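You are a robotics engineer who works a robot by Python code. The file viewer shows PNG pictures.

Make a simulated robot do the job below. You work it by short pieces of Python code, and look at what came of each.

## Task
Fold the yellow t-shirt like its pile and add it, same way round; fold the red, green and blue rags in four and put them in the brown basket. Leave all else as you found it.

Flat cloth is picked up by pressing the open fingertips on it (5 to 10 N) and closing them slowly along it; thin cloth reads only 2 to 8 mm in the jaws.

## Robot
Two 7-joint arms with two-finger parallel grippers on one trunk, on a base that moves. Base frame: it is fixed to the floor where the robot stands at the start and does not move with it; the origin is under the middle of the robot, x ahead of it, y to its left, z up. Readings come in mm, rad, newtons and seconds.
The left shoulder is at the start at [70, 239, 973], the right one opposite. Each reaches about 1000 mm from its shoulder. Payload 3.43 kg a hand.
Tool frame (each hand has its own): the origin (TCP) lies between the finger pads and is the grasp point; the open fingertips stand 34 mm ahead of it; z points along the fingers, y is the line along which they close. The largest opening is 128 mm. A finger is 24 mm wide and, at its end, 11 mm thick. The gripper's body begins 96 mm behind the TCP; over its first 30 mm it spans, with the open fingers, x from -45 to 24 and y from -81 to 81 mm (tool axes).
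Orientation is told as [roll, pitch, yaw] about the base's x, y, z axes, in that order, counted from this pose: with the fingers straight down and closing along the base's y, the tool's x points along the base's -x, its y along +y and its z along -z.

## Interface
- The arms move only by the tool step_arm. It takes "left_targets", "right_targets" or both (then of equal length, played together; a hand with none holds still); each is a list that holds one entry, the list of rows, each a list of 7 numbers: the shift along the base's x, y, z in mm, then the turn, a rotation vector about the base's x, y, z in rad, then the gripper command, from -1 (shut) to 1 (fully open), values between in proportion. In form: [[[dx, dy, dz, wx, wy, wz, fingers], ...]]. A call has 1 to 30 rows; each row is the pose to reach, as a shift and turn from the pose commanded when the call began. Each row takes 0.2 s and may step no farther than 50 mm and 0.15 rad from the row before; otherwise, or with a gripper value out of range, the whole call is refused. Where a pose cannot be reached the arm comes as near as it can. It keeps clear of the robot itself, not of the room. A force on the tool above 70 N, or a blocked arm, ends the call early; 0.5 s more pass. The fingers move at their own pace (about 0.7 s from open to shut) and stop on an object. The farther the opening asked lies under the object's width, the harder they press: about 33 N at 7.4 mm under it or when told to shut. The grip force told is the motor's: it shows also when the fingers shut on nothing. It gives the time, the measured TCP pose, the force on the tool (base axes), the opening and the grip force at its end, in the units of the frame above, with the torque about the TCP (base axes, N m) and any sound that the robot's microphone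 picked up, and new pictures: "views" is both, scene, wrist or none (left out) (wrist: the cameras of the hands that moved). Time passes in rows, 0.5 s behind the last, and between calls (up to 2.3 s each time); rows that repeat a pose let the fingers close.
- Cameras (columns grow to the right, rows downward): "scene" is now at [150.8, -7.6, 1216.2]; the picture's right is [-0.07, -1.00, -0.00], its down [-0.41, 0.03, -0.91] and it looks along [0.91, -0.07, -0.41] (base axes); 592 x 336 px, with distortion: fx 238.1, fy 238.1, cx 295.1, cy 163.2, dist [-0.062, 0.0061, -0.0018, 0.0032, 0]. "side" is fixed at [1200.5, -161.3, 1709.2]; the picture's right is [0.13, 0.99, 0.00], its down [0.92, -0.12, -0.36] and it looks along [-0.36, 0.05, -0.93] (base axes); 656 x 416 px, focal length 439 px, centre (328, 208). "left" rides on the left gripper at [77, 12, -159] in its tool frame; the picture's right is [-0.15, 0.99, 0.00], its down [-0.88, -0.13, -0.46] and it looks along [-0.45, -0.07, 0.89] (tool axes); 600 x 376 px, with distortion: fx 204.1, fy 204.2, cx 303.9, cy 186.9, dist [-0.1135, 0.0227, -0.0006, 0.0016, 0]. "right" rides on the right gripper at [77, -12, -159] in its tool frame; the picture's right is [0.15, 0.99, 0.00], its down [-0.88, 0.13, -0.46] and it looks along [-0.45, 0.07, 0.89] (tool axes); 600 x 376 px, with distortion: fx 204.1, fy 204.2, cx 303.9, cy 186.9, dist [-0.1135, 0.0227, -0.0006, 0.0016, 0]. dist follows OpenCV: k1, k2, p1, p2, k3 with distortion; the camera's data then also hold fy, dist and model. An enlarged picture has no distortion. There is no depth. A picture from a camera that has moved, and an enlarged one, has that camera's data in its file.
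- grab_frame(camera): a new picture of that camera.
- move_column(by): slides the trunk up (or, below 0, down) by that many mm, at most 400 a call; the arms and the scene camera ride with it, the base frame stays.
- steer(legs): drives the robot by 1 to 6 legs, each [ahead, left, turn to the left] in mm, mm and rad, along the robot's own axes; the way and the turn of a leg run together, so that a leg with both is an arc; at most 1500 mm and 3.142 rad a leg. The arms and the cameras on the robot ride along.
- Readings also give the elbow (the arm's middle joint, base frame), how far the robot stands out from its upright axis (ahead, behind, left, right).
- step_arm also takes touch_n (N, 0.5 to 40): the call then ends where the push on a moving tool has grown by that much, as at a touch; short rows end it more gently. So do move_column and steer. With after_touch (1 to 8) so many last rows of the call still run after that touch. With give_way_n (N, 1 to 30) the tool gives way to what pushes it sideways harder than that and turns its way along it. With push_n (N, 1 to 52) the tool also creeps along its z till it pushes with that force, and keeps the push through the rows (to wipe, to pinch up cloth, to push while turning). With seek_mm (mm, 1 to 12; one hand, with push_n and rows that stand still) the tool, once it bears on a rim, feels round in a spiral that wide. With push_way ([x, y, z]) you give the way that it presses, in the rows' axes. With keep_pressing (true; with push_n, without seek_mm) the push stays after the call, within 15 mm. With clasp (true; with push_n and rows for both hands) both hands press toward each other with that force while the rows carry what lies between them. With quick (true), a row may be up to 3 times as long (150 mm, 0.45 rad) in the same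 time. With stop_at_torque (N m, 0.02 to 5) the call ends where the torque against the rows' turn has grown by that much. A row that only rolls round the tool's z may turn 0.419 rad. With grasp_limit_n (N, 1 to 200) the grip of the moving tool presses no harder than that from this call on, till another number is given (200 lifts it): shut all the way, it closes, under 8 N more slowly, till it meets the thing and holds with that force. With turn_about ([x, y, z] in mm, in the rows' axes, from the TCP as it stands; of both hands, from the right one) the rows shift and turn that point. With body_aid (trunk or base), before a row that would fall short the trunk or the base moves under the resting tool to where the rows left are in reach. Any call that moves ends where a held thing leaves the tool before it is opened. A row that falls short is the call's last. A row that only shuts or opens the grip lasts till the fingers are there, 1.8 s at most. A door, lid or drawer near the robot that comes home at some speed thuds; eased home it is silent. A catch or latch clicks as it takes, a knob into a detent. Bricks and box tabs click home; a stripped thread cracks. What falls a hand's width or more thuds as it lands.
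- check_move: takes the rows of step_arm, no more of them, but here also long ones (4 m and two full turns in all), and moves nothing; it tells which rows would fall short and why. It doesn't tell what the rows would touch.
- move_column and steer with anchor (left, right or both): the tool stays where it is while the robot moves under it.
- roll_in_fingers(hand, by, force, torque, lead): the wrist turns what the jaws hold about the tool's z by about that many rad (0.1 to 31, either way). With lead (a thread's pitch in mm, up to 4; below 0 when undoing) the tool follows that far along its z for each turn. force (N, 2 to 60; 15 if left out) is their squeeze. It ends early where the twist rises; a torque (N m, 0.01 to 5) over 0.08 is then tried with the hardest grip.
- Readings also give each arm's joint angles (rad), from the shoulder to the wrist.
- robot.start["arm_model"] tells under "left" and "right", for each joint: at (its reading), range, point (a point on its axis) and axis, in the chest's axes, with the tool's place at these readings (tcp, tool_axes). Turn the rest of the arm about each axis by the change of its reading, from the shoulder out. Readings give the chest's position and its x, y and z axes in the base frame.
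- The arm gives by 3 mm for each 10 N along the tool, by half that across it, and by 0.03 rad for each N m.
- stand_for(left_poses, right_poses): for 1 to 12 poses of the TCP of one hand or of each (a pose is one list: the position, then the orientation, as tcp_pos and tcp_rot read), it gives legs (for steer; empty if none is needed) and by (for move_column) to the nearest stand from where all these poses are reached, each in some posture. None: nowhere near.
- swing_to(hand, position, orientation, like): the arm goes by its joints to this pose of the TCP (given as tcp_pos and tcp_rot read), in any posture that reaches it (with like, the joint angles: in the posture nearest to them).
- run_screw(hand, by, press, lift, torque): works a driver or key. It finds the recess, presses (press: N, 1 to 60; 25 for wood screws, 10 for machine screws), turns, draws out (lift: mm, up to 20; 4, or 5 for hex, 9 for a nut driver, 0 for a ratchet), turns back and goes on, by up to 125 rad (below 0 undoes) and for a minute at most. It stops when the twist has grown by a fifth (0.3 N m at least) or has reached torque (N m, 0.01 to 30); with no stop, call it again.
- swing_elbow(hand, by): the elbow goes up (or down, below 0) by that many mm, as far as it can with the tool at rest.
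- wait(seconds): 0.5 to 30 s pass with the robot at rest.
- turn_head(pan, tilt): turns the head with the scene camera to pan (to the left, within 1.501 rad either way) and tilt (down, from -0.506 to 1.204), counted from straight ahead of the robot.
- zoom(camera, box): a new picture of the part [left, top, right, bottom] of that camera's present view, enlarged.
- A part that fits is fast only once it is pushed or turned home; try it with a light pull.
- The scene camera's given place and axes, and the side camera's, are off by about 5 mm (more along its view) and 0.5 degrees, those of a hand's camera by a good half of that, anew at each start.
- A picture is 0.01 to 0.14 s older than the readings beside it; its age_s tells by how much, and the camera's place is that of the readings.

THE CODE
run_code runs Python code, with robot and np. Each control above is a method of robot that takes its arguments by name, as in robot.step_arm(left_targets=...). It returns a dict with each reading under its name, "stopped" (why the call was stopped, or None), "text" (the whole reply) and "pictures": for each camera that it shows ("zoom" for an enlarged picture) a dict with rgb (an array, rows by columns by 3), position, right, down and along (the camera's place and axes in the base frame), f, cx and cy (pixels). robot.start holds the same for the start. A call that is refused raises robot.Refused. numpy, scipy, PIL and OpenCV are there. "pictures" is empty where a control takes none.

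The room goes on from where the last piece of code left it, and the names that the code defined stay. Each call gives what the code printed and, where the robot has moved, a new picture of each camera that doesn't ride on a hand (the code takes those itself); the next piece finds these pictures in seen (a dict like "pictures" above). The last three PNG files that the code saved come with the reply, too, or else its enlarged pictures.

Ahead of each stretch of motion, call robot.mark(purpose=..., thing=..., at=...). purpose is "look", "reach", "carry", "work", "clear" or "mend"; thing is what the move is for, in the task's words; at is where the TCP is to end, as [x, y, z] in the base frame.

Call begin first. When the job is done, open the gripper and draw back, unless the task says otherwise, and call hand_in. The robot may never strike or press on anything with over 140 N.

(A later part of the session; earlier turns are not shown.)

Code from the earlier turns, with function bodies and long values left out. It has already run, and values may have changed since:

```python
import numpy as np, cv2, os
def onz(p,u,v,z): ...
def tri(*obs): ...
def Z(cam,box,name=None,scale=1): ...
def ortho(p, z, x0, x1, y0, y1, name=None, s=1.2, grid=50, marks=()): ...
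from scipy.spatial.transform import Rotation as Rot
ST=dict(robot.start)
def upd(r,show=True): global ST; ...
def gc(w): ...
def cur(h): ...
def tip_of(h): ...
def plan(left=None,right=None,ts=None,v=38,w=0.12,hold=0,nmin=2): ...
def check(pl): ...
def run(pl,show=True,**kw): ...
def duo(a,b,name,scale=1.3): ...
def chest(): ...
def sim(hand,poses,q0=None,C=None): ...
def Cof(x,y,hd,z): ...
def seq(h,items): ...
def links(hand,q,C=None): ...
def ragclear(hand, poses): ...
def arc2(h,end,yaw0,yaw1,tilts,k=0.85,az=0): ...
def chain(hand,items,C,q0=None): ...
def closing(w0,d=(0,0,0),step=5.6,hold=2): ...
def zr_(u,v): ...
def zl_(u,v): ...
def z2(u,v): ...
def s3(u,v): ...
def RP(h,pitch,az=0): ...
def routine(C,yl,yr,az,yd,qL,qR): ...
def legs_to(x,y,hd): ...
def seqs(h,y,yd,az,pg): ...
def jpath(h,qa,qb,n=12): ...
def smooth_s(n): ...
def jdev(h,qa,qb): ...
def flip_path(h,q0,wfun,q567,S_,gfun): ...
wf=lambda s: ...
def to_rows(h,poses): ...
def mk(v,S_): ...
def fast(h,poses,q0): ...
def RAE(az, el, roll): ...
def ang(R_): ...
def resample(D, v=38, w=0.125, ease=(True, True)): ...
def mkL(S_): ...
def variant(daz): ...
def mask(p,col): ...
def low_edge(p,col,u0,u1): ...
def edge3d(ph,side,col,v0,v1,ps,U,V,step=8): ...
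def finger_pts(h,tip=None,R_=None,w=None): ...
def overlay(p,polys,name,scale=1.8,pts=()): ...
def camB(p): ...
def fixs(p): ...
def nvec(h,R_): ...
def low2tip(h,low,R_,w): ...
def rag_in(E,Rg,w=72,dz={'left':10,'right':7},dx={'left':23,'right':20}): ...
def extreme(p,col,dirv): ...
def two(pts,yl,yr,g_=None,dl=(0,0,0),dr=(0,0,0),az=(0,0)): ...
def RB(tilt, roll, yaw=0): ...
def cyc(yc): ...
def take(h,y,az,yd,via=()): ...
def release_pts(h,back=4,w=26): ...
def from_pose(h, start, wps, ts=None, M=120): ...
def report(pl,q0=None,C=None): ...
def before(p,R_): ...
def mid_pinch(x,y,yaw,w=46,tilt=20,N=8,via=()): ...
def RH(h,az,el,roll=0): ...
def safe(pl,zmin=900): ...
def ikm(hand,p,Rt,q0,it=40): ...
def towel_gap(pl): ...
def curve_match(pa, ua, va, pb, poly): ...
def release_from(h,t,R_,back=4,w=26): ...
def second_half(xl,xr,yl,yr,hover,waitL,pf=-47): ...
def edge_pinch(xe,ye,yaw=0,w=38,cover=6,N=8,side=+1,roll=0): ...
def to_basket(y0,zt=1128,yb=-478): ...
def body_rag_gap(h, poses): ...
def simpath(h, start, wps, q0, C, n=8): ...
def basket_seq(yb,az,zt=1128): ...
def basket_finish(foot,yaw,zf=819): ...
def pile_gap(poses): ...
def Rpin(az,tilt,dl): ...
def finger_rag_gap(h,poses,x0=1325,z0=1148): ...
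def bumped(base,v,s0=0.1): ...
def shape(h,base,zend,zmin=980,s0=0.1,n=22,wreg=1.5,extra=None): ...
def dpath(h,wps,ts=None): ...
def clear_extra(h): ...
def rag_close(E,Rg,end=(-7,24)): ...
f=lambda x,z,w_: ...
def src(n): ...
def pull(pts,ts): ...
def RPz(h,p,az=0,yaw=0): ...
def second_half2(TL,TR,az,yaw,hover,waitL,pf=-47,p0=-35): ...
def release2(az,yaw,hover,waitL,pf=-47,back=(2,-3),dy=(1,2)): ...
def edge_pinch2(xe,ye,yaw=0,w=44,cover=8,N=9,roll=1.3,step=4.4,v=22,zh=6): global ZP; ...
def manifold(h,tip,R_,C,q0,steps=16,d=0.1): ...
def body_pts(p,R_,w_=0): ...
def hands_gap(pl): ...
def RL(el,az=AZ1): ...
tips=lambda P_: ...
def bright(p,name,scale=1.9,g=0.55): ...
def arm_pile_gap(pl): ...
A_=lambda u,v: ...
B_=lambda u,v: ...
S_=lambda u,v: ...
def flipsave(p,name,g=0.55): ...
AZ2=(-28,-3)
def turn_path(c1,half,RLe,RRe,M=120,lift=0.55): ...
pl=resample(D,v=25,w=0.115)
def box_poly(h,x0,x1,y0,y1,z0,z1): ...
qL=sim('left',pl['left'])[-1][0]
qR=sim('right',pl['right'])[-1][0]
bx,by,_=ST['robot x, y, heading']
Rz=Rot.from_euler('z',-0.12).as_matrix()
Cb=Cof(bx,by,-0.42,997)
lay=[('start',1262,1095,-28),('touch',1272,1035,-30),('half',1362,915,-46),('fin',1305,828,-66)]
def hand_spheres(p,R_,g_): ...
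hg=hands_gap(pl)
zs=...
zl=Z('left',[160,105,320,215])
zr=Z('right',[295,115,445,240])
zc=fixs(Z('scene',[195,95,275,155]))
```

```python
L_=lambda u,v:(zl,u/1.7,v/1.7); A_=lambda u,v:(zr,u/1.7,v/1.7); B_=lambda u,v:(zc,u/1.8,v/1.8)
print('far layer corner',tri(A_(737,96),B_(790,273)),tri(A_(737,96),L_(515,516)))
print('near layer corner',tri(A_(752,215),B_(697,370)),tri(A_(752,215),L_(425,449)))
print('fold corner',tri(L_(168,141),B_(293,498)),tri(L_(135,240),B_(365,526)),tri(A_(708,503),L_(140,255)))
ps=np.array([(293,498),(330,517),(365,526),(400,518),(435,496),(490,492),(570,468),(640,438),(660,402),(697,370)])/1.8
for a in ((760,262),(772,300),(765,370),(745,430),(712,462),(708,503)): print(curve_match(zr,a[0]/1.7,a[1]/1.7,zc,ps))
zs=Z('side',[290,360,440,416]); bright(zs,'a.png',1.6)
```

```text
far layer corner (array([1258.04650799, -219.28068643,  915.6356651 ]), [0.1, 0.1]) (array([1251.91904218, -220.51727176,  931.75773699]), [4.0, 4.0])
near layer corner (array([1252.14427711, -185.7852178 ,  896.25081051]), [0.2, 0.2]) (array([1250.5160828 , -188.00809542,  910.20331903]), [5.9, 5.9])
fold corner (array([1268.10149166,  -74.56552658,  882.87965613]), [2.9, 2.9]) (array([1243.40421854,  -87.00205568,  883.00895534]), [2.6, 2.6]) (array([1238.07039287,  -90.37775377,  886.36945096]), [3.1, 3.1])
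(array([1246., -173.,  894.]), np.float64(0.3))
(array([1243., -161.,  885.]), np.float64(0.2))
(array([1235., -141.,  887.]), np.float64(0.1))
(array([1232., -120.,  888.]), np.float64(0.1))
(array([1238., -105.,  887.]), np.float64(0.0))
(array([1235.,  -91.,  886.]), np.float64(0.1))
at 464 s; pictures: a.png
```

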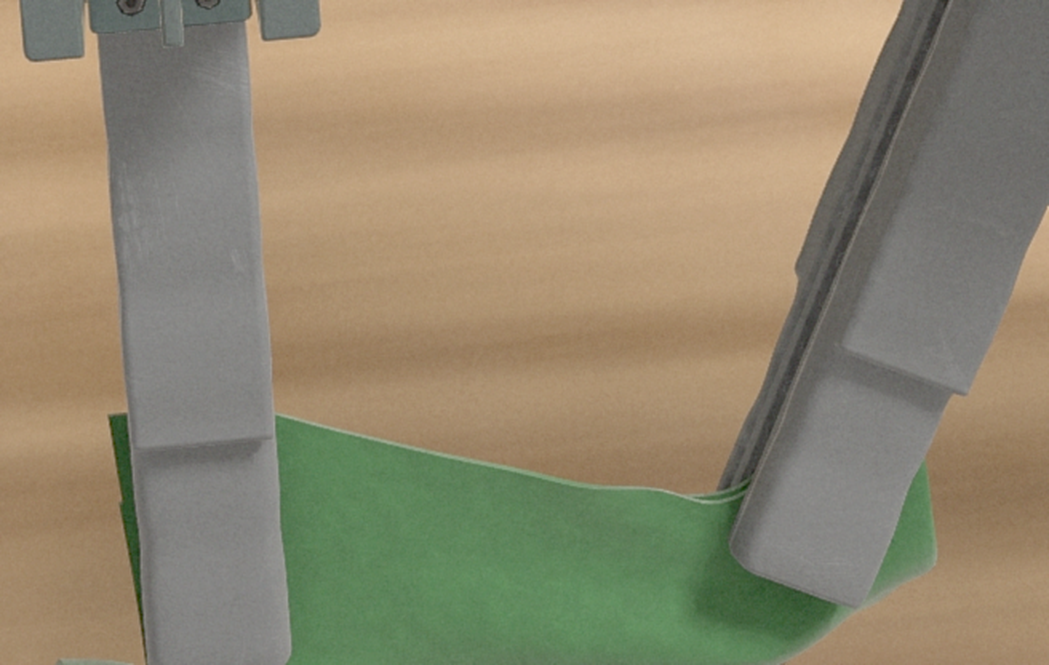

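```python
C=chest(); tR=tip_of('right'); RR_=cur('right')[1]
mf=manifold('right',tR,RR_,C,ST['right_joint angles'],steps=26)
bx,by,h0=ST['robot x, y, heading']; NB=(562,75,-0.42); Rz=Rot.from_euler('z',NB[2]-h0).as_matrix(); Cb=Cof(*NB,997)
ride=lambda X:Rz@(np.array(X)-[bx,by,0])+[NB[0],NB[1],0]
lay=[('start',1262,1095,-30),('touch',1268,1020,-32),('half',1362,905,-46),('fin',1312,828,-66)]
for q_,e_ in mf[::2]:
    out,q=simpath('right',(ride(tR),Rz@RR_),[(n_,(x,-519,z),RP('right',p_,AZ2[1])) for n_,x,z,p_ in lay],q_,Cb)
    print(e_,'->',[(a[1],a[2],a[3].tolist()) for a in out],out[0][4])
```

```text
[ 920. -382.  971.] -> [(0, 83, [798.0, -507.0, 983.0]), (0, 80, [787.0, -510.0, 938.0]), (0, 87, [869.0, -433.0, 973.0]), (0, 159, [889.0, -405.0, 994.0])] [ 1.45  0.52 -0.57  1.33  0.95 -1.4  -1.47]
[ 908. -404.  998.] -> [(0, 70, [781.0, -520.0, 1000.0]), (0, 66, [771.0, -524.0, 958.0]), (0, 72, [863.0, -441.0, 984.0]), (0, 151, [886.0, -410.0, 1001.0])] [ 1.51  0.57 -0.71  1.33  1.03 -1.32 -1.42]
[ 894. -422. 1027.] -> [(0, 60, [765.0, -530.0, 1019.0]), (0, 54, [757.0, -536.0, 980.0]), (0, 61, [858.0, -448.0, 995.0]), (0, 144, [883.0, -414.0, 1008.0])] [ 1.57  0.63 -0.85  1.33  1.12 -1.24 -1.38]
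[ 880. -436. 1057.] -> [(0, 53, [751.0, -537.0, 1039.0]), (0, 47, [744.0, -543.0, 1002.0]), (0, 54, [853.0, -453.0, 1008.0]), (0, 137, [881.0, -417.0, 1015.0])] [ 1.63  0.67 -1.    1.33  1.19 -1.17 -1.34]
[ 866. -445. 1088.] -> [(0, 48, [738.0, -542.0, 1060.0]), (0, 41, [734.0, -549.0, 1025.0]), (0, 49, [849.0, -457.0, 1020.0]), (0, 125, [879.0, -419.0, 1023.0])] [ 1.71  0.7  -1.14  1.33  1.27 -1.09 -1.31]
[ 851. -450. 1119.] -> [(0, 22, [727.0, -544.0, 1082.0]), (0, 34, [724.0, -551.0, 1049.0]), (0, 46, [846.0, -459.0, 1034.0]), (0, 113, [878.0, -420.0, 1032.0])] [ 1.79  0.72 -1.29  1.33  1.34 -1.01 -1.29]
[ 836. -450. 1150.] -> [(0, -1, [717.0, -543.0, 1104.0]), (0, 13, [717.0, -551.0, 1073.0]), (0, 41, [844.0, -460.0, 1047.0]), (0, 103, [877.0, -420.0, 1040.0])] [ 1.87  0.73 -1.45  1.33  1.42 -0.93 -1.27]
[ 821. -447. 1181.] -> [(0, -19, [709.0, -540.0, 1126.0]), (0, -7, [711.0, -548.0, 1097.0]), (0, 19, [842.0, -459.0, 1060.0]), (0, 94, [876.0, -420.0, 1048.0])] [ 1.95  0.74 -1.6   1.33  1.49 -0.86 -1.26]
[ 806. -439. 1211.] -> [(0, -28, [702.0, -535.0, 1147.0]), (0, -22, [706.0, -543.0, 1120.0]), (0, 0, [841.0, -457.0, 1072.0]), (0, 87, [876.0, -418.0, 1055.0])] [ 2.04  0.73 -1.75  1.33  1.57 -0.78 -1.25]
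[ 792. -428. 1241.] -> [(0, -27, [697.0, -528.0, 1169.0]), (0, -28, [703.0, -536.0, 1144.0]), (0, -15, [841.0, -455.0, 1084.0]), (0, 82, [876.0, -416.0, 1062.0])] [ 2.12  0.71 -1.89  1.33  1.66 -0.7  -1.26]
[ 778. -412. 1269.] -> [(0, -18, [693.0, -519.0, 1189.0]), (0, -25, [702.0, -526.0, 1168.0]), (0, -18, [841.0, -451.0, 1094.0]), (0, 79, [877.0, -414.0, 1068.0])] [ 2.19  0.69 -2.03  1.33  1.75 -0.63 -1.27]
[ 764. -392. 1296.] -> [(0, -14, [692.0, -515.0, 1198.0]), (0, -20, [702.0, -521.0, 1178.0]), (0, -15, [841.0, -449.0, 1098.0]), (0, 78, [877.0, -413.0, 1070.0])] [ 2.22  0.68 -2.09  1.33  1.79 -0.6  -1.28]
at 464 s; pictures: none, as the robot has not moved
```

```python
robot.mark(purpose='carry',thing='green rag',at=[1232,-517,1112])
r=upd(robot.swing_elbow(hand='right',by=-265))
if not r['stopped'] and ST['right_elbow'][2]<1090:
    r=upd(robot.steer(legs=legs_to(*NB)))
    print(tip_of('left'),tip_of('right'),ST['robot x, y, heading'])
```

```text
t 466.6 stopped: None
  left [1212.6, -52.5, 1113.6] [1.185, -0.208, -2.026] F [-5.2, -5.4, -1.9] w 3.1 g 8.1 elb [1115.0, 331.0, 1023.0] q [1.588, 0.471, -0.949, 2.087, 0.726, -1.682, -0.302]
  right [1209.1, -169.6, 1114.7] [-1.14, 0.021, 1.531] F [-0.5, 3.7, -0.4] w 2.7 g 32.4 elb [884.0, -433.0, 1050.0] q [1.663, 0.419, -1.049, 1.932, 0.777, -1.595, -0.55]
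   robot x, y, heading: [551.0, 77.9, -0.3] | stands out: [740.0, 300.0, 490.0, 470.0] | chest position: [555.2, 75.9, 997.0]
t 467.8 stopped: None
  left [1203.1, -132.3, 1114.2] [1.187, -0.208, -2.147] F [-5.0, -4.3, -1.7] w 3.1 g 8.3 elb [1153.0, 259.0, 1023.0] q [1.588, 0.471, -0.949, 2.087, 0.726, -1.682, -0.302]
  right [1185.7, -248.1, 1115.3] [-1.14, 0.023, 1.41] F [-0.8, 4.2, -0.4] w 2.7 g 32.9 elb [832.0, -472.0, 1051.0] q [1.663, 0.419, -1.047, 1.934, 0.777, -1.597, -0.55]
   robot x, y, heading: [564.9, 74.1, -0.42] | stands out: [740.0, 300.0, 490.0, 470.0] | chest position: [566.2, 73.8, 997.1]
[1228.1037327  -151.68155936 1101.7433348 ] [1216.14273646 -253.36850668 1101.10554213] [564.9, 74.1, -0.42]
at 468 s; pictures: scene, side
```

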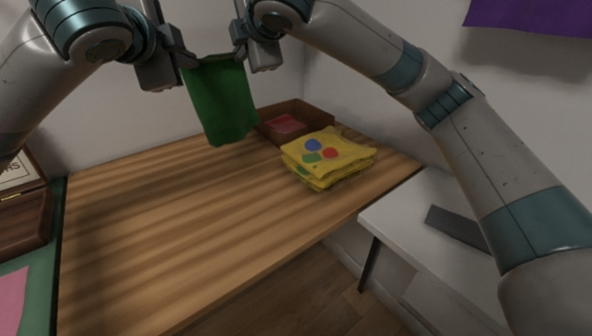

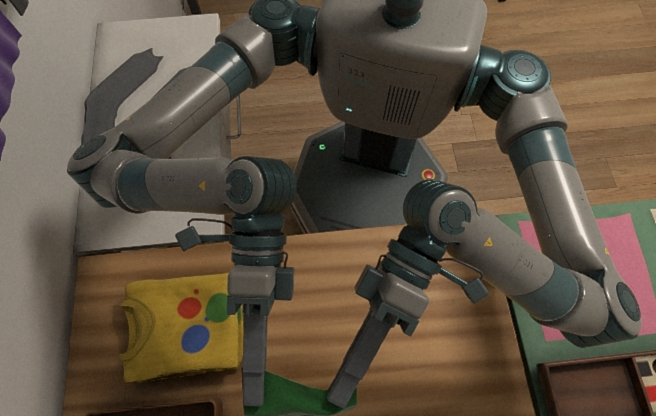

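```python
def pair(pts,yc,half=50.2,az=AZ2,g_=None):
    # pts: x,z of the middle between the tips, pitch, offset (dx,dz) of the right tip from the left one
    W={'left':[],'right':[]}
    for x,z,p_,(dx,dz),*yy in pts:
        y_=yy[0] if yy else yc
        W['left'].append((np.array([x-dx/2,y_+half,z-dz/2]),RP('left',p_,az[0]),g_)); W['right'].append((np.array([x+dx/2,y_-half,z+dz/2]),RP('right',p_,az[1]),g_))
    return W
YC=-466
W=pair([(1246,1108,-28,(4,-10),-335),(1258,1104,-30,(6,-12),-440),(1262,1075,-31,(6,-12))],YC)
pl=plan(**W,ts=[.45,.8,1],v=24); rc=check(pl); report(pl); hg=hands_gap(pl); tg=towel_gap(pl)
print(hg,tg,arm_pile_gap(pl),pile_gap(pl['right']),pile_gap(pl['left']),body_rag_gap('right',pl['right']),body_rag_gap('left',pl['left']),finger_rag_gap('left',pl['left']))
wall=min(a[1]-r_+655 for P_ in pl['right'] for a,r_ in hand_spheres(*P_)); print('wall',wall)
if 'every row' in rc['text'] and safe(pl,960) and hg[0]>25 and tg>12 and wall>12:
    r=run(pl)
    zl=Z('left',[150,95,330,235]); zr=Z('right',[295,95,475,245]); bright(zl,'a.png',1.6); bright(zr,'b.png',1.6); zc=fixs(Z('scene',[230,30,370,160])); bright(zc,'c.png',1.8)
```

```text
14 rows; every row is in reach
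left 14 err 0 elbow z 1023 1072 y 17 251 end [1069.   17. 1061.] [ 1.69 -0.13 -1.12  1.16  0.53 -1.45 -0.3 ]
right 14 err 0 elbow z 1019 1047 y -535 -474 end [ 755. -536. 1020.] [ 1.58  0.65 -0.95  1.35  1.15 -1.18 -1.34]
(61, (7, 18, 18)) 54 157 180 180 128 113 71
wall 43.1674846432511
t 473.5 stopped: None
  left [1234.0, -400.5, 1096.2] [1.086, -0.239, -1.998] F [-4.0, -1.0, -2.3] w 3.1 g 8.2 elb [1071.0, 18.0, 1060.0] q [1.684, -0.126, -1.107, 1.187, 0.518, -1.473, -0.307]
  right [1236.0, -515.6, 1085.8] [-1.031, 0.024, 1.529] F [-1.5, -0.1, 0.3] w 2.7 g 33.3 elb [754.0, -537.0, 1018.0] q [1.573, 0.654, -0.932, 1.375, 1.141, -1.199, -1.333]
   left joints allow a turn about the tool's z of: [3.142, -3.665] | right joints allow a turn about the tool's z of: [5.585, -1.745] | robot x, y, heading: [564.9, 74.0, -0.42] | stands out: [890.0, 300.0, 300.0, 570.0] | chest position: [566.3, 70.9, 997.0]
at 474 s; pictures: scene, side, a.png, b.png, c.png
```

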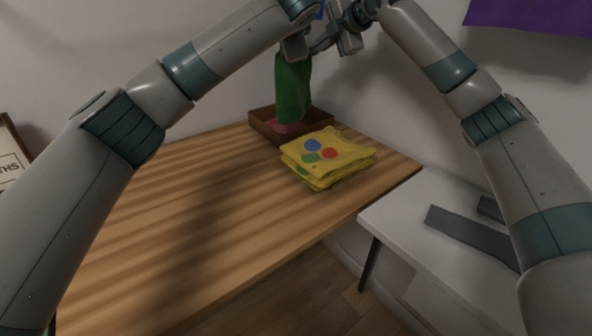

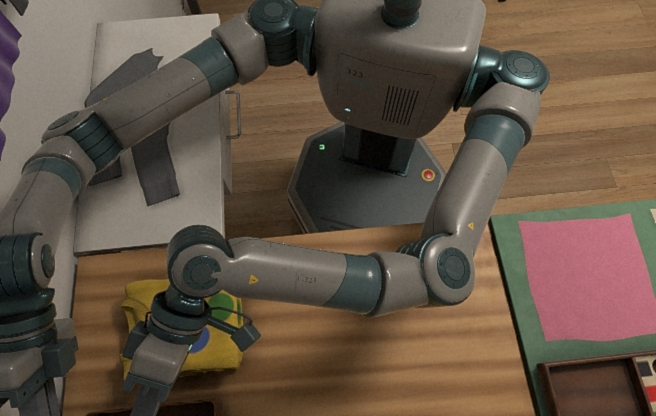

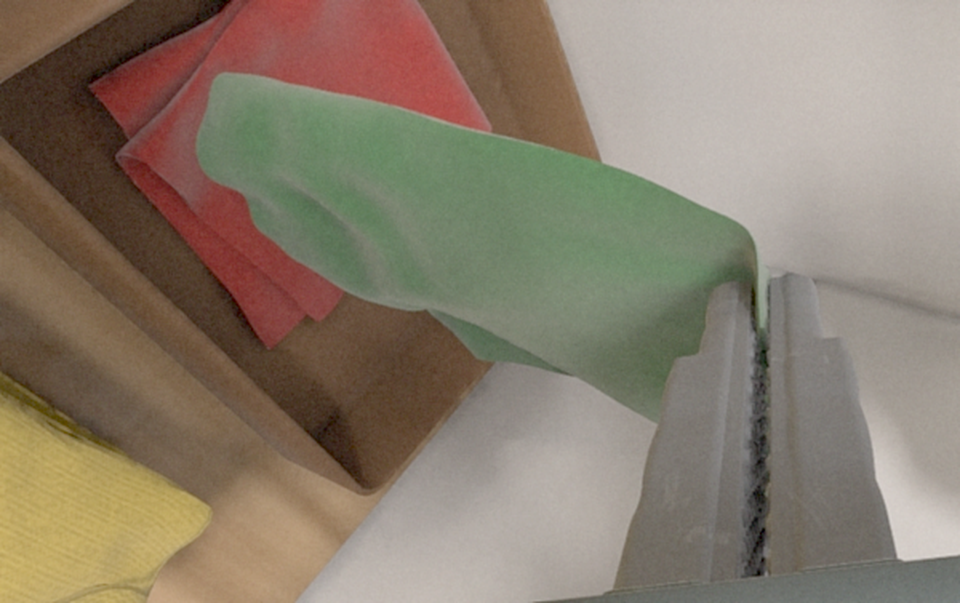

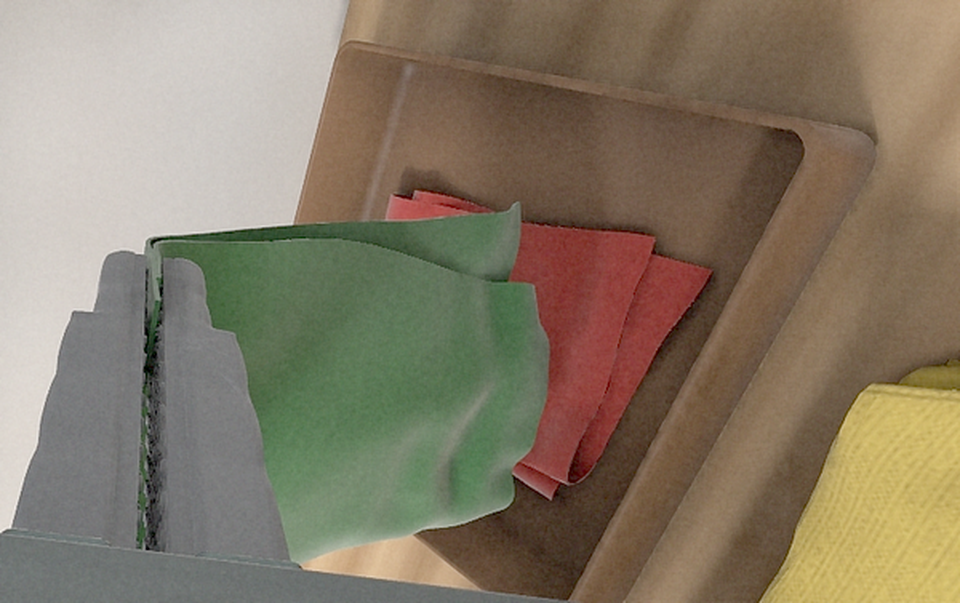

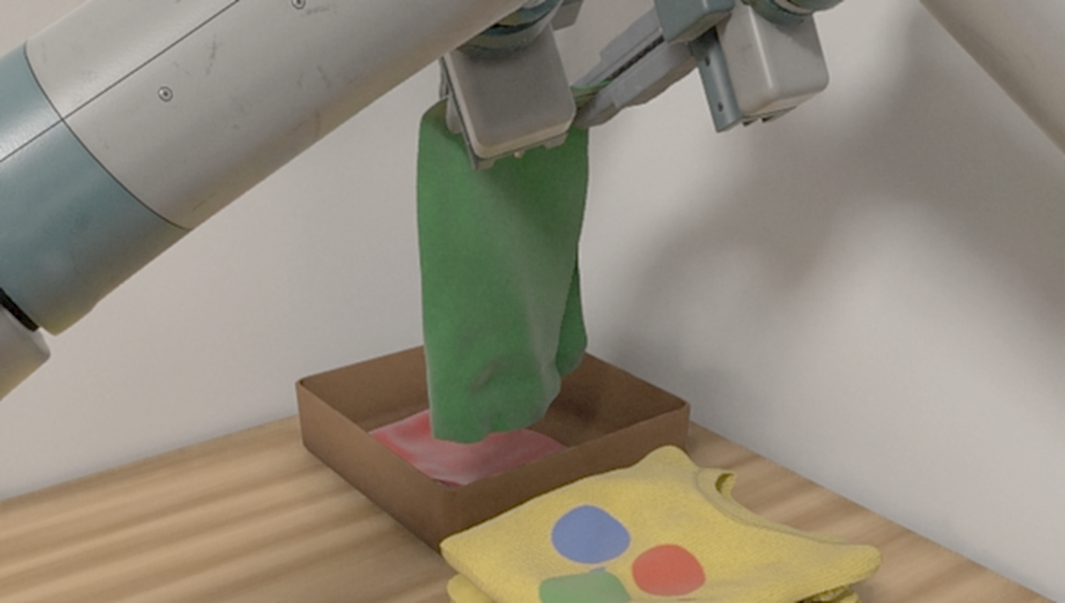

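```python
W=pair([(1260,1030,-33,(6,-12)),(1313,972,-40,(6,-12)),(1360,912,-46,(5,-12))],YC)
pl=plan(**W,ts=[.24,.63,1],v=15); rc=check(pl); report(pl); hg=hands_gap(pl); tg=towel_gap(pl)
def rim_gap(P_):
    rim=np.concatenate([np.linspace(a,b,30) for a,b in (((1205,-365,860),(1428,-365,860)),((1428,-365,860),(1428,-590,860)),((1428,-590,860),(1205,-590,860)),((1205,-590,860),(1205,-365,860)))])
    return round(min((np.linalg.norm(rim-a,axis=1).min()-r_-3) for Q in P_ for a,r_ in hand_spheres(*Q)))
print(hg,tg,arm_pile_gap(pl),pile_gap(pl['right']),pile_gap(pl['left']),body_rag_gap('right',pl['right']),body_rag_gap('left',pl['left']),rim_gap(pl['left']),rim_gap(pl['right']))
if 'every row' in rc['text'] and safe(pl,950) and hg[0]>25 and tg>12:
    robot.mark(purpose='work',thing='green rag',at=pl['right'][-1][0].round().tolist())
    r=run(pl)
    zl=Z('left',[130,70,350,235]); zr=Z('right',[280,70,500,245]); bright(zl,'a.png',1.6); bright(zr,'b.png',1.6); zc=fixs(Z('scene',[240,75,345,150])); bright(zc,'c.png',1.8)
```

```text
16 rows; every row is in reach
left 16 err 0 elbow z 992 1054 y 12 22 end [1074.   13.  993.] [ 1.52 -0.13 -1.06  0.82  0.65 -1.18 -0.46]
right 16 err 0 elbow z 992 1013 y -541 -452 end [ 856. -452. 1001.] [ 1.54  0.35 -1.04  0.79  1.16 -1.14 -1.61]
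(62, (15, 18, 18)) 48 88 79 84 63 57 60 72
t 477.2 stopped: None
  left [1336.4, -399.9, 939.3] [0.824, -0.347, -1.923] F [-3.4, -0.6, -1.4] w 3.1 g 8.0 elb [1076.0, 18.0, 994.0] q [1.518, -0.122, -1.063, 0.85, 0.644, -1.197, -0.449]
  right [1339.3, -514.4, 930.6] [-0.768, 0.044, 1.532] F [-1.3, -0.6, -0.5] w 2.7 g 32.9 elb [851.0, -456.0, 1002.0] q [1.536, 0.363, -1.042, 0.831, 1.141, -1.147, -1.585]
   left joints allow a turn about the tool's z of: [2.793, -3.84] | right joints allow a turn about the tool's z of: [5.236, -1.396] | robot x, y, heading: [564.9, 74.0, -0.42] | stands out: [980.0, 300.0, 300.0, 450.0] | chest position: [567.0, 71.0, 999.7]
at 478 s; pictures: scene, side, a.png, b.png, c.png
```

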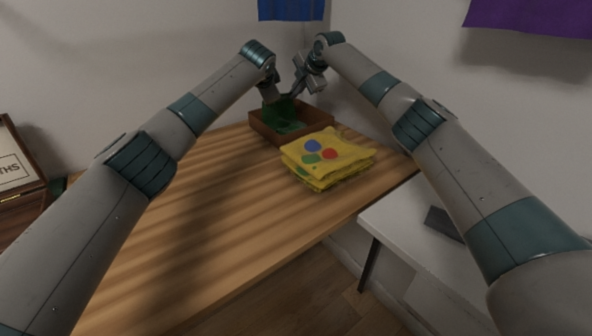

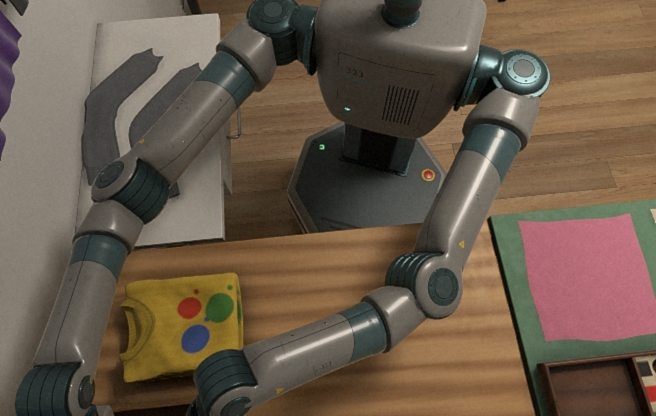

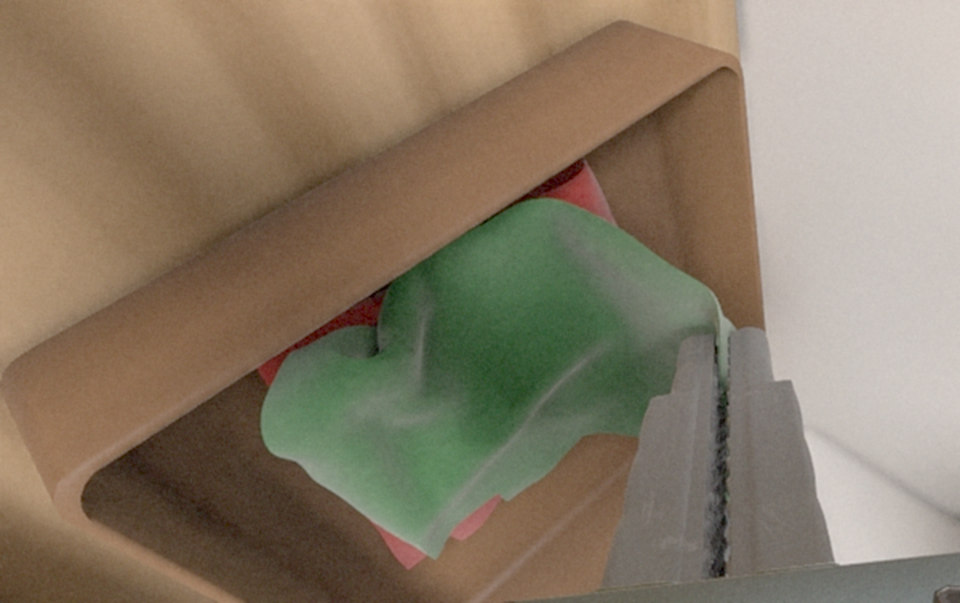

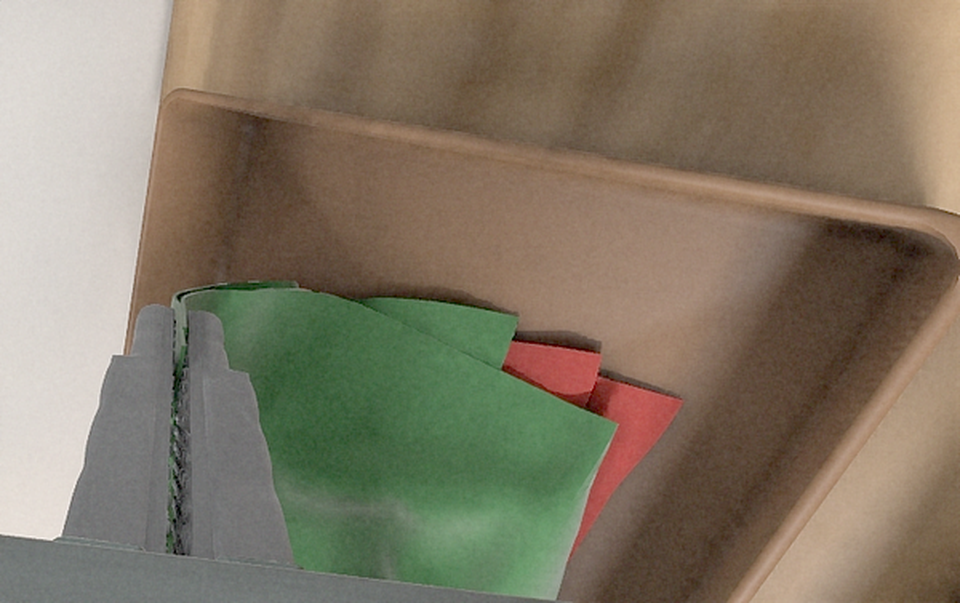

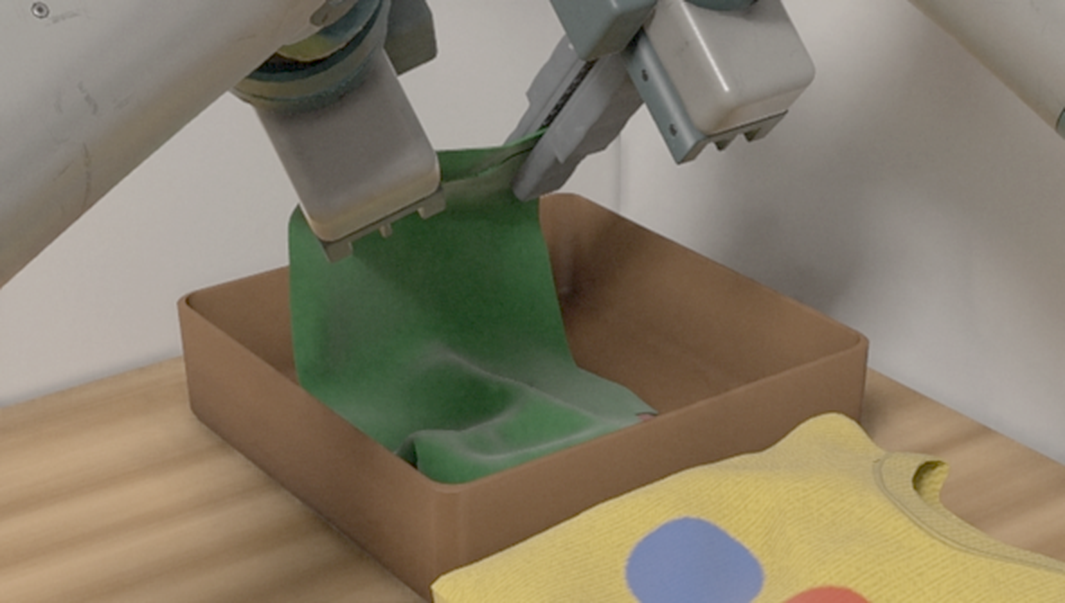

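```python
L_=lambda u,v:(zl,u/1.6,v/1.6); A_=lambda u,v:(zr,u/1.6,v/1.6); B_=lambda u,v:(zc,u/1.8,v/1.8)
print('outer corner',tri(A_(617,423),L_(436,558)))
print('inner corner',tri(A_(517,314),L_(505,501)),tri(A_(517,314),B_(655,412)))
print('red corner',tri(A_(681,399),L_(410,569)))
print('kink',tri(L_(378,353),B_(405,462)))
print('ridge',tri(L_(425,310),B_(415,432)))
zl2=Z('left',[175,130,275,215]); bright(zl2,'a.png',1.9)
ortho(zl,818,1220,1430,-580,-370,'b.png',s=3.2,grid=25); ortho(zr,818,1220,1430,-580,-370,'c.png',s=3.2,grid=25)
```

```text
outer corner (array([1250.36660271, -518.44022024,  819.59127027]), [2.0, 2.0])
inner corner (array([1291.76604612, -540.18129587,  804.69605253]), [0.4, 0.4]) (array([1291.07570099, -540.44869549,  802.87329775]), [0.9, 0.9])
red corner (array([1238.33788312, -528.95698248,  806.19825439]), [1.8, 1.8])
kink (array([1289.59124264, -401.85801323,  827.2772383 ]), [4.8, 4.8])
ridge (array([1310.33980062, -413.61380961,  822.31329685]), [3.9, 3.9])
at 478 s; pictures: a.png, b.png, c.png
```

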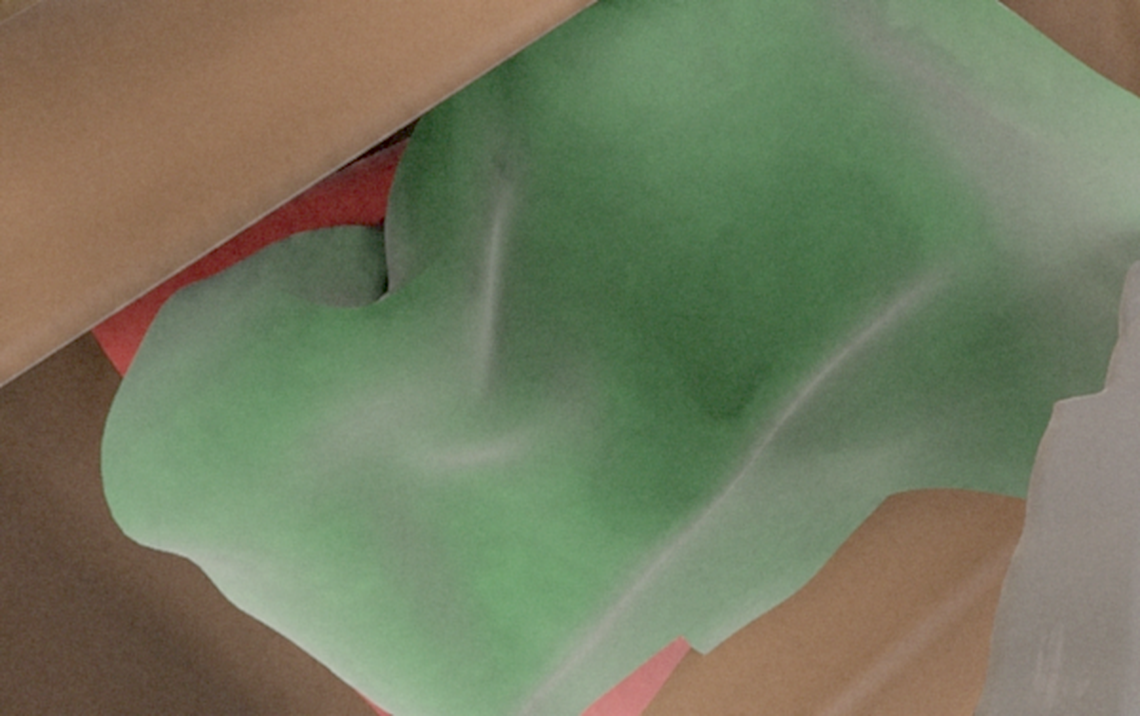

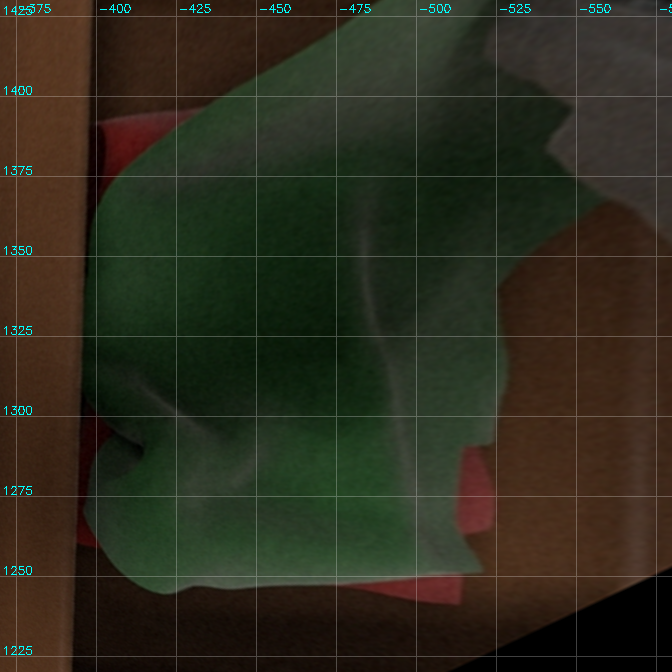

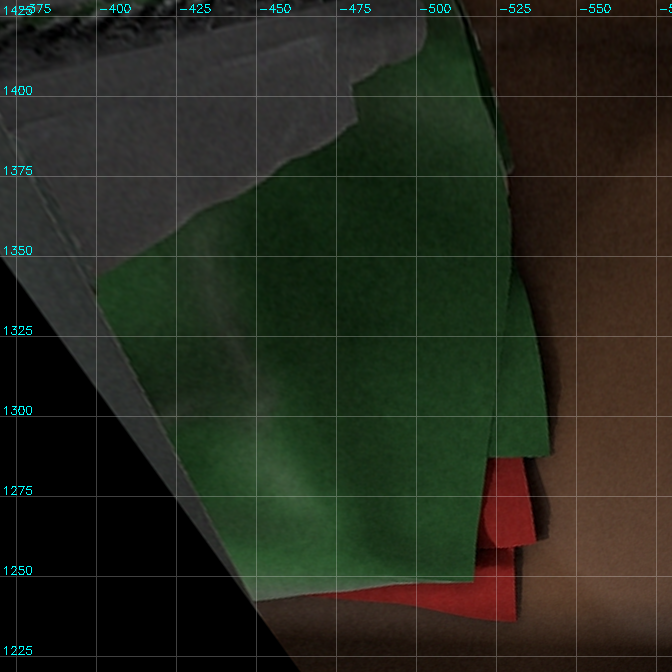

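```python
W=pair([(1380,940,-44,(5,-12)),(1394,959,-42,(5,-12))],YC)
pl=plan(**W,ts=[.55,1],v=10); rc=check(pl); report(pl); hg=hands_gap(pl); tg=towel_gap(pl)
bg=min(body_rag_gap('right',pl['right']),body_rag_gap('left',pl['left'])); print(hg,tg,bg)
if 'every row' in rc['text'] and safe(pl,950) and hg[0]>25 and tg>12 and bg>10:
    r=run(pl)
    zl=Z('left',[120,70,340,235]); zr=Z('right',[280,70,500,245]); bright(zl,'a.png',1.6); bright(zr,'b.png',1.6); zc=fixs(Z('scene',[240,70,345,145])); bright(zc,'c.png',1.8)
```

```text
8 rows; every row is in reach
left 8 err 0 elbow z 995 1030 y -2 12 end [1062.   -2. 1030.] [ 1.61 -0.18 -1.05  0.63  0.66 -1.09 -0.57]
right 8 err 0 elbow z 1003 1039 y -451 -413 end [ 884. -413. 1039.] [ 1.62  0.24 -1.    0.54  1.18 -1.07 -1.74]
(61, (0, 18, 18)) 138 12
t 480.4 stopped: None
  left [1368.9, -399.8, 985.2] [0.901, -0.321, -1.943] F [-3.5, -0.6, -1.8] w 3.1 g 7.8 elb [1065.0, 4.0, 1028.0] q [1.599, -0.164, -1.045, 0.681, 0.644, -1.114, -0.55]
  right [1371.6, -514.8, 975.3] [-0.838, 0.028, 1.536] F [-1.0, 0.2, -0.2] w 2.7 g 32.3 elb [879.0, -418.0, 1038.0] q [1.618, 0.251, -0.993, 0.576, 1.173, -1.082, -1.726]
   left joints allow a turn about the tool's z of: [2.618, -3.84] | right joints allow a turn about the tool's z of: [4.887, -1.222] | robot x, y, heading: [564.9, 74.0, -0.42] | stands out: [1020.0, 300.0, 310.0, 400.0] | chest position: [567.1, 71.0, 999.7]
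at 480 s; pictures: scene, side, a.png, b.png, c.png
```

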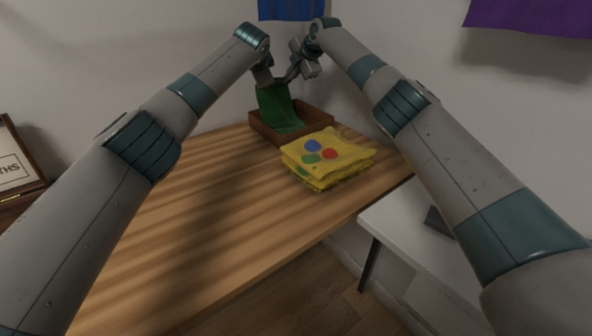

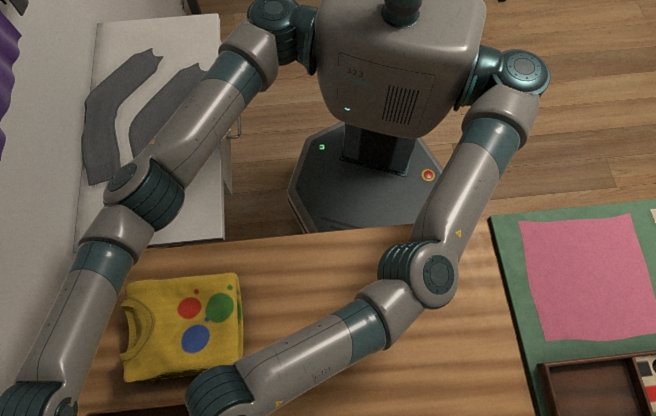

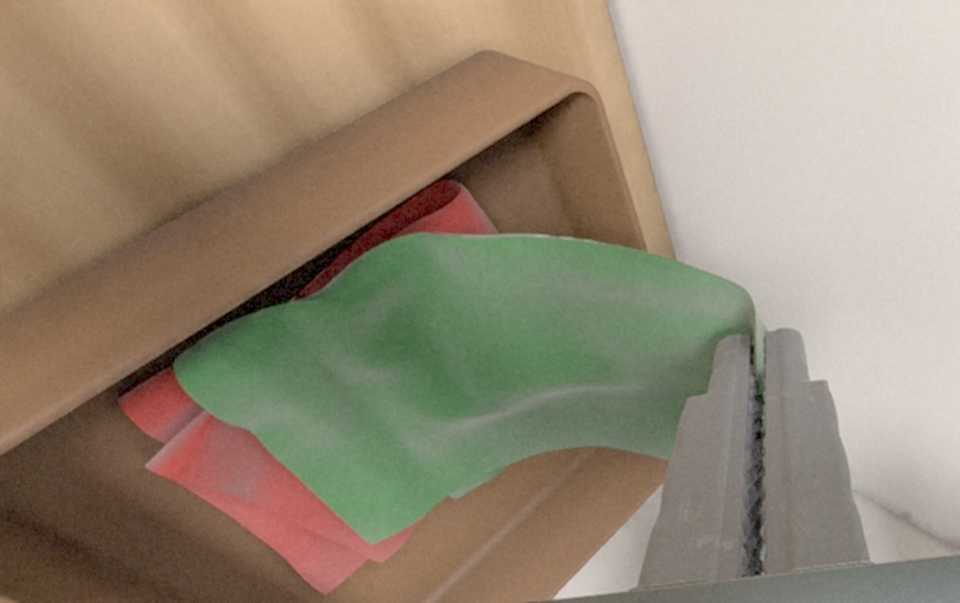

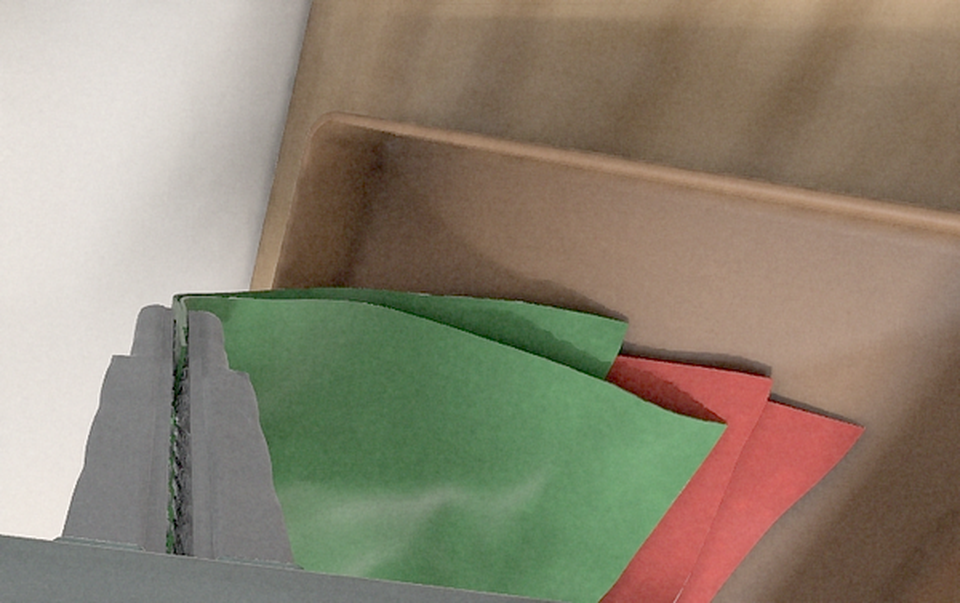

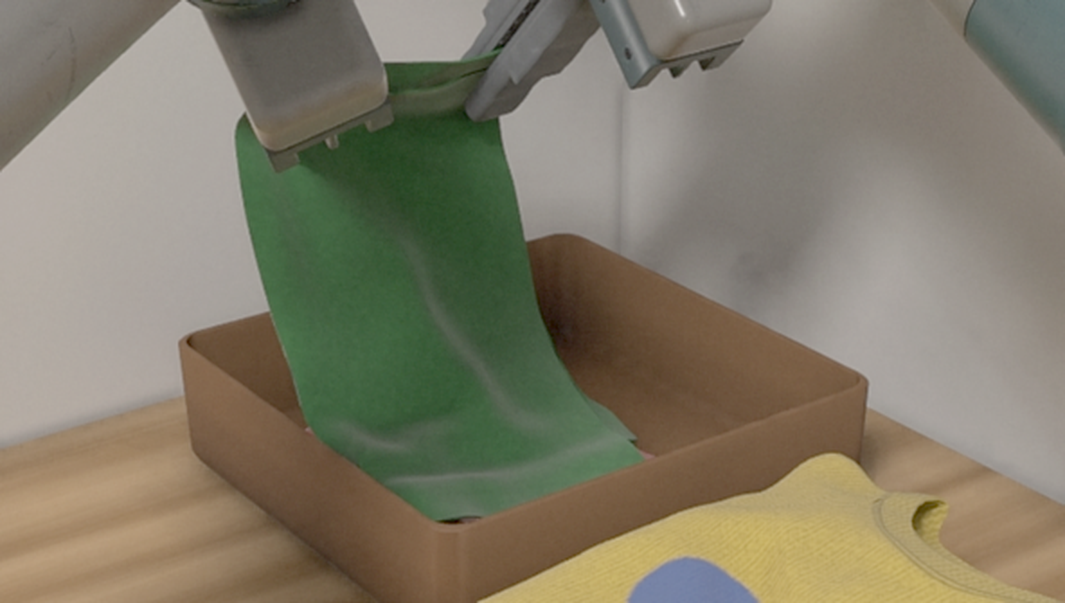

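```python
print('outer corner',tri(A_(726,424),L_(372,543)))
print('inner corner',tri(A_(628,321),L_(456,499)),tri(A_(628,321),B_(637,440)))
print('red corner',tri(A_(863,427),L_(324,595)))
for z_ in (820,830): print('fold corner',onz(zl,175/1.6,372/1.6,z_),onz(zl,250/1.6,430/1.6,z_))
ortho(zl,820,1220,1430,-580,-370,'b.png',s=3.2,grid=25); ortho(zr,814,1220,1430,-580,-370,'c.png',s=3.2,grid=25)
```

```text
outer corner (array([1267.78467557, -517.60661948,  812.48132862]), [2.2, 2.2])
inner corner (array([1307.91014241, -541.0359236 ,  806.43405915]), [1.5, 1.5]) (array([1306.07322512, -541.24642107,  803.01031586]), [1.2, 1.2])
red corner (array([1237.52771923, -528.92326542,  805.7121193 ]), [1.8, 1.8])
fold corner [1278.38068117 -395.86293261  820.        ] [1277.95307531 -427.94769066  820.        ]
fold corner [1279.19562027 -390.21478571  830.        ] [1278.78559688 -420.98026917  830.        ]
at 480 s; pictures: b.png, c.png
```

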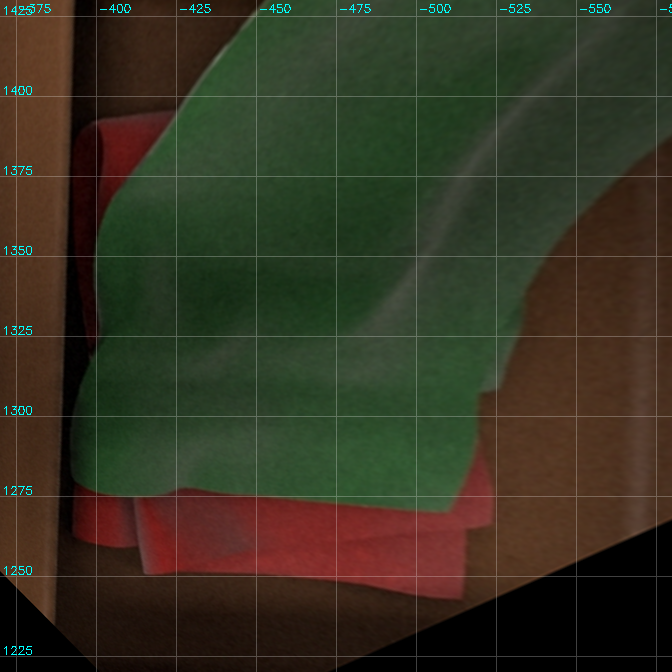

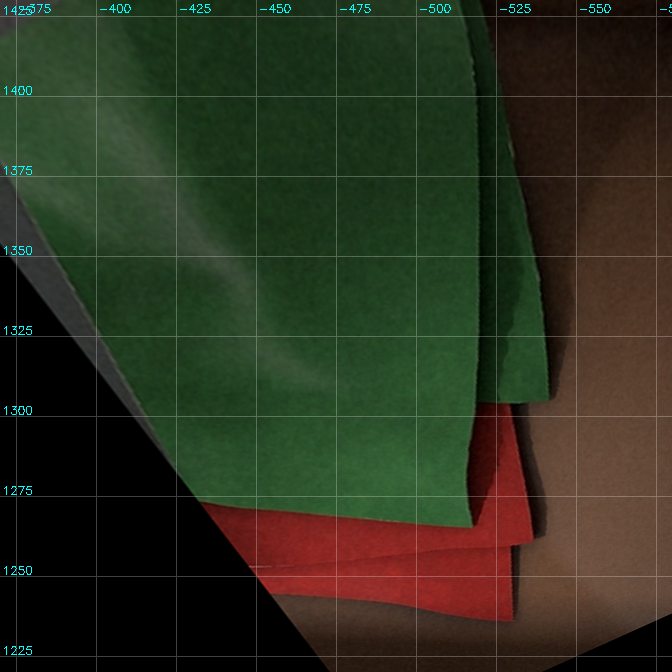

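```python
PF=-58
W=pair([(1393,915,-47,(5,-12)),(1368,872,-53,(9,-9)),(1311,838,PF,(13,-5))],YC)
p1=plan(**W,ts=[.3,.62,1],v=14); rc=check(p1); report(p1); hg=hands_gap(p1); tg=towel_gap(p1)
print(hg,tg,arm_pile_gap(p1),pile_gap(p1['right']),pile_gap(p1['left']),body_rag_gap('right',p1['right']),body_rag_gap('left',p1['left']),rim_gap(p1['left']),rim_gap(p1['right']))
if 'every row' in rc['text'] and safe(p1,940) and hg[0]>25 and tg>12 and min(rim_gap(p1['left']),rim_gap(p1['right']))>3 and min(pile_gap(p1['right']),pile_gap(p1['left']))>10:
    robot.mark(purpose='work',thing='green rag',at=p1['right'][-1][0].round().tolist())
    r=run(p1)
    zl=Z('left',[190,70,410,235]); zr=Z('right',[190,70,410,235]); bright(zl,'a.png',1.6); bright(zr,'b.png',1.6); zc=fixs(Z('scene',[240,75,345,150])); bright(zc,'c.png',1.8)
```

```text
14 rows; every row is in reach
left 14 err 0 elbow z 948 1027 y -7 18 end [1075.   19.  948.] [ 1.41 -0.12 -1.02  0.92  0.71 -1.27 -0.38]
right 14 err 0 elbow z 980 1042 y -459 -377 end [ 850. -459.  981.] [ 1.49  0.37 -1.07  0.83  1.15 -1.3  -1.59]
(62, (5, 18, 18)) 131 71 26 21 29 16 12 40
t 484.3 stopped: None
  left [1288.6, -399.5, 866.2] [0.613, -0.412, -1.848] F [-2.4, -0.4, -1.4] w 3.1 g 8.2 elb [1078.0, 25.0, 951.0] q [1.415, -0.108, -1.04, 0.949, 0.726, -1.281, -0.368]
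  right [1299.2, -514.0, 864.4] [-0.562, 0.049, 1.538] F [-0.3, -0.1, 0.0] w 2.7 g 33.4 elb [843.0, -464.0, 983.0] q [1.494, 0.393, -1.093, 0.878, 1.157, -1.295, -1.559]
   left joints allow a turn about the tool's z of: [2.793, -3.491] | right joints allow a turn about the tool's z of: [5.236, -1.396] | robot x, y, heading: [564.9, 74.0, -0.42] | stands out: [940.0, 300.0, 300.0, 460.0] | chest position: [566.9, 71.0, 999.4]
at 484 s; pictures: scene, side, a.png, b.png, c.png
```

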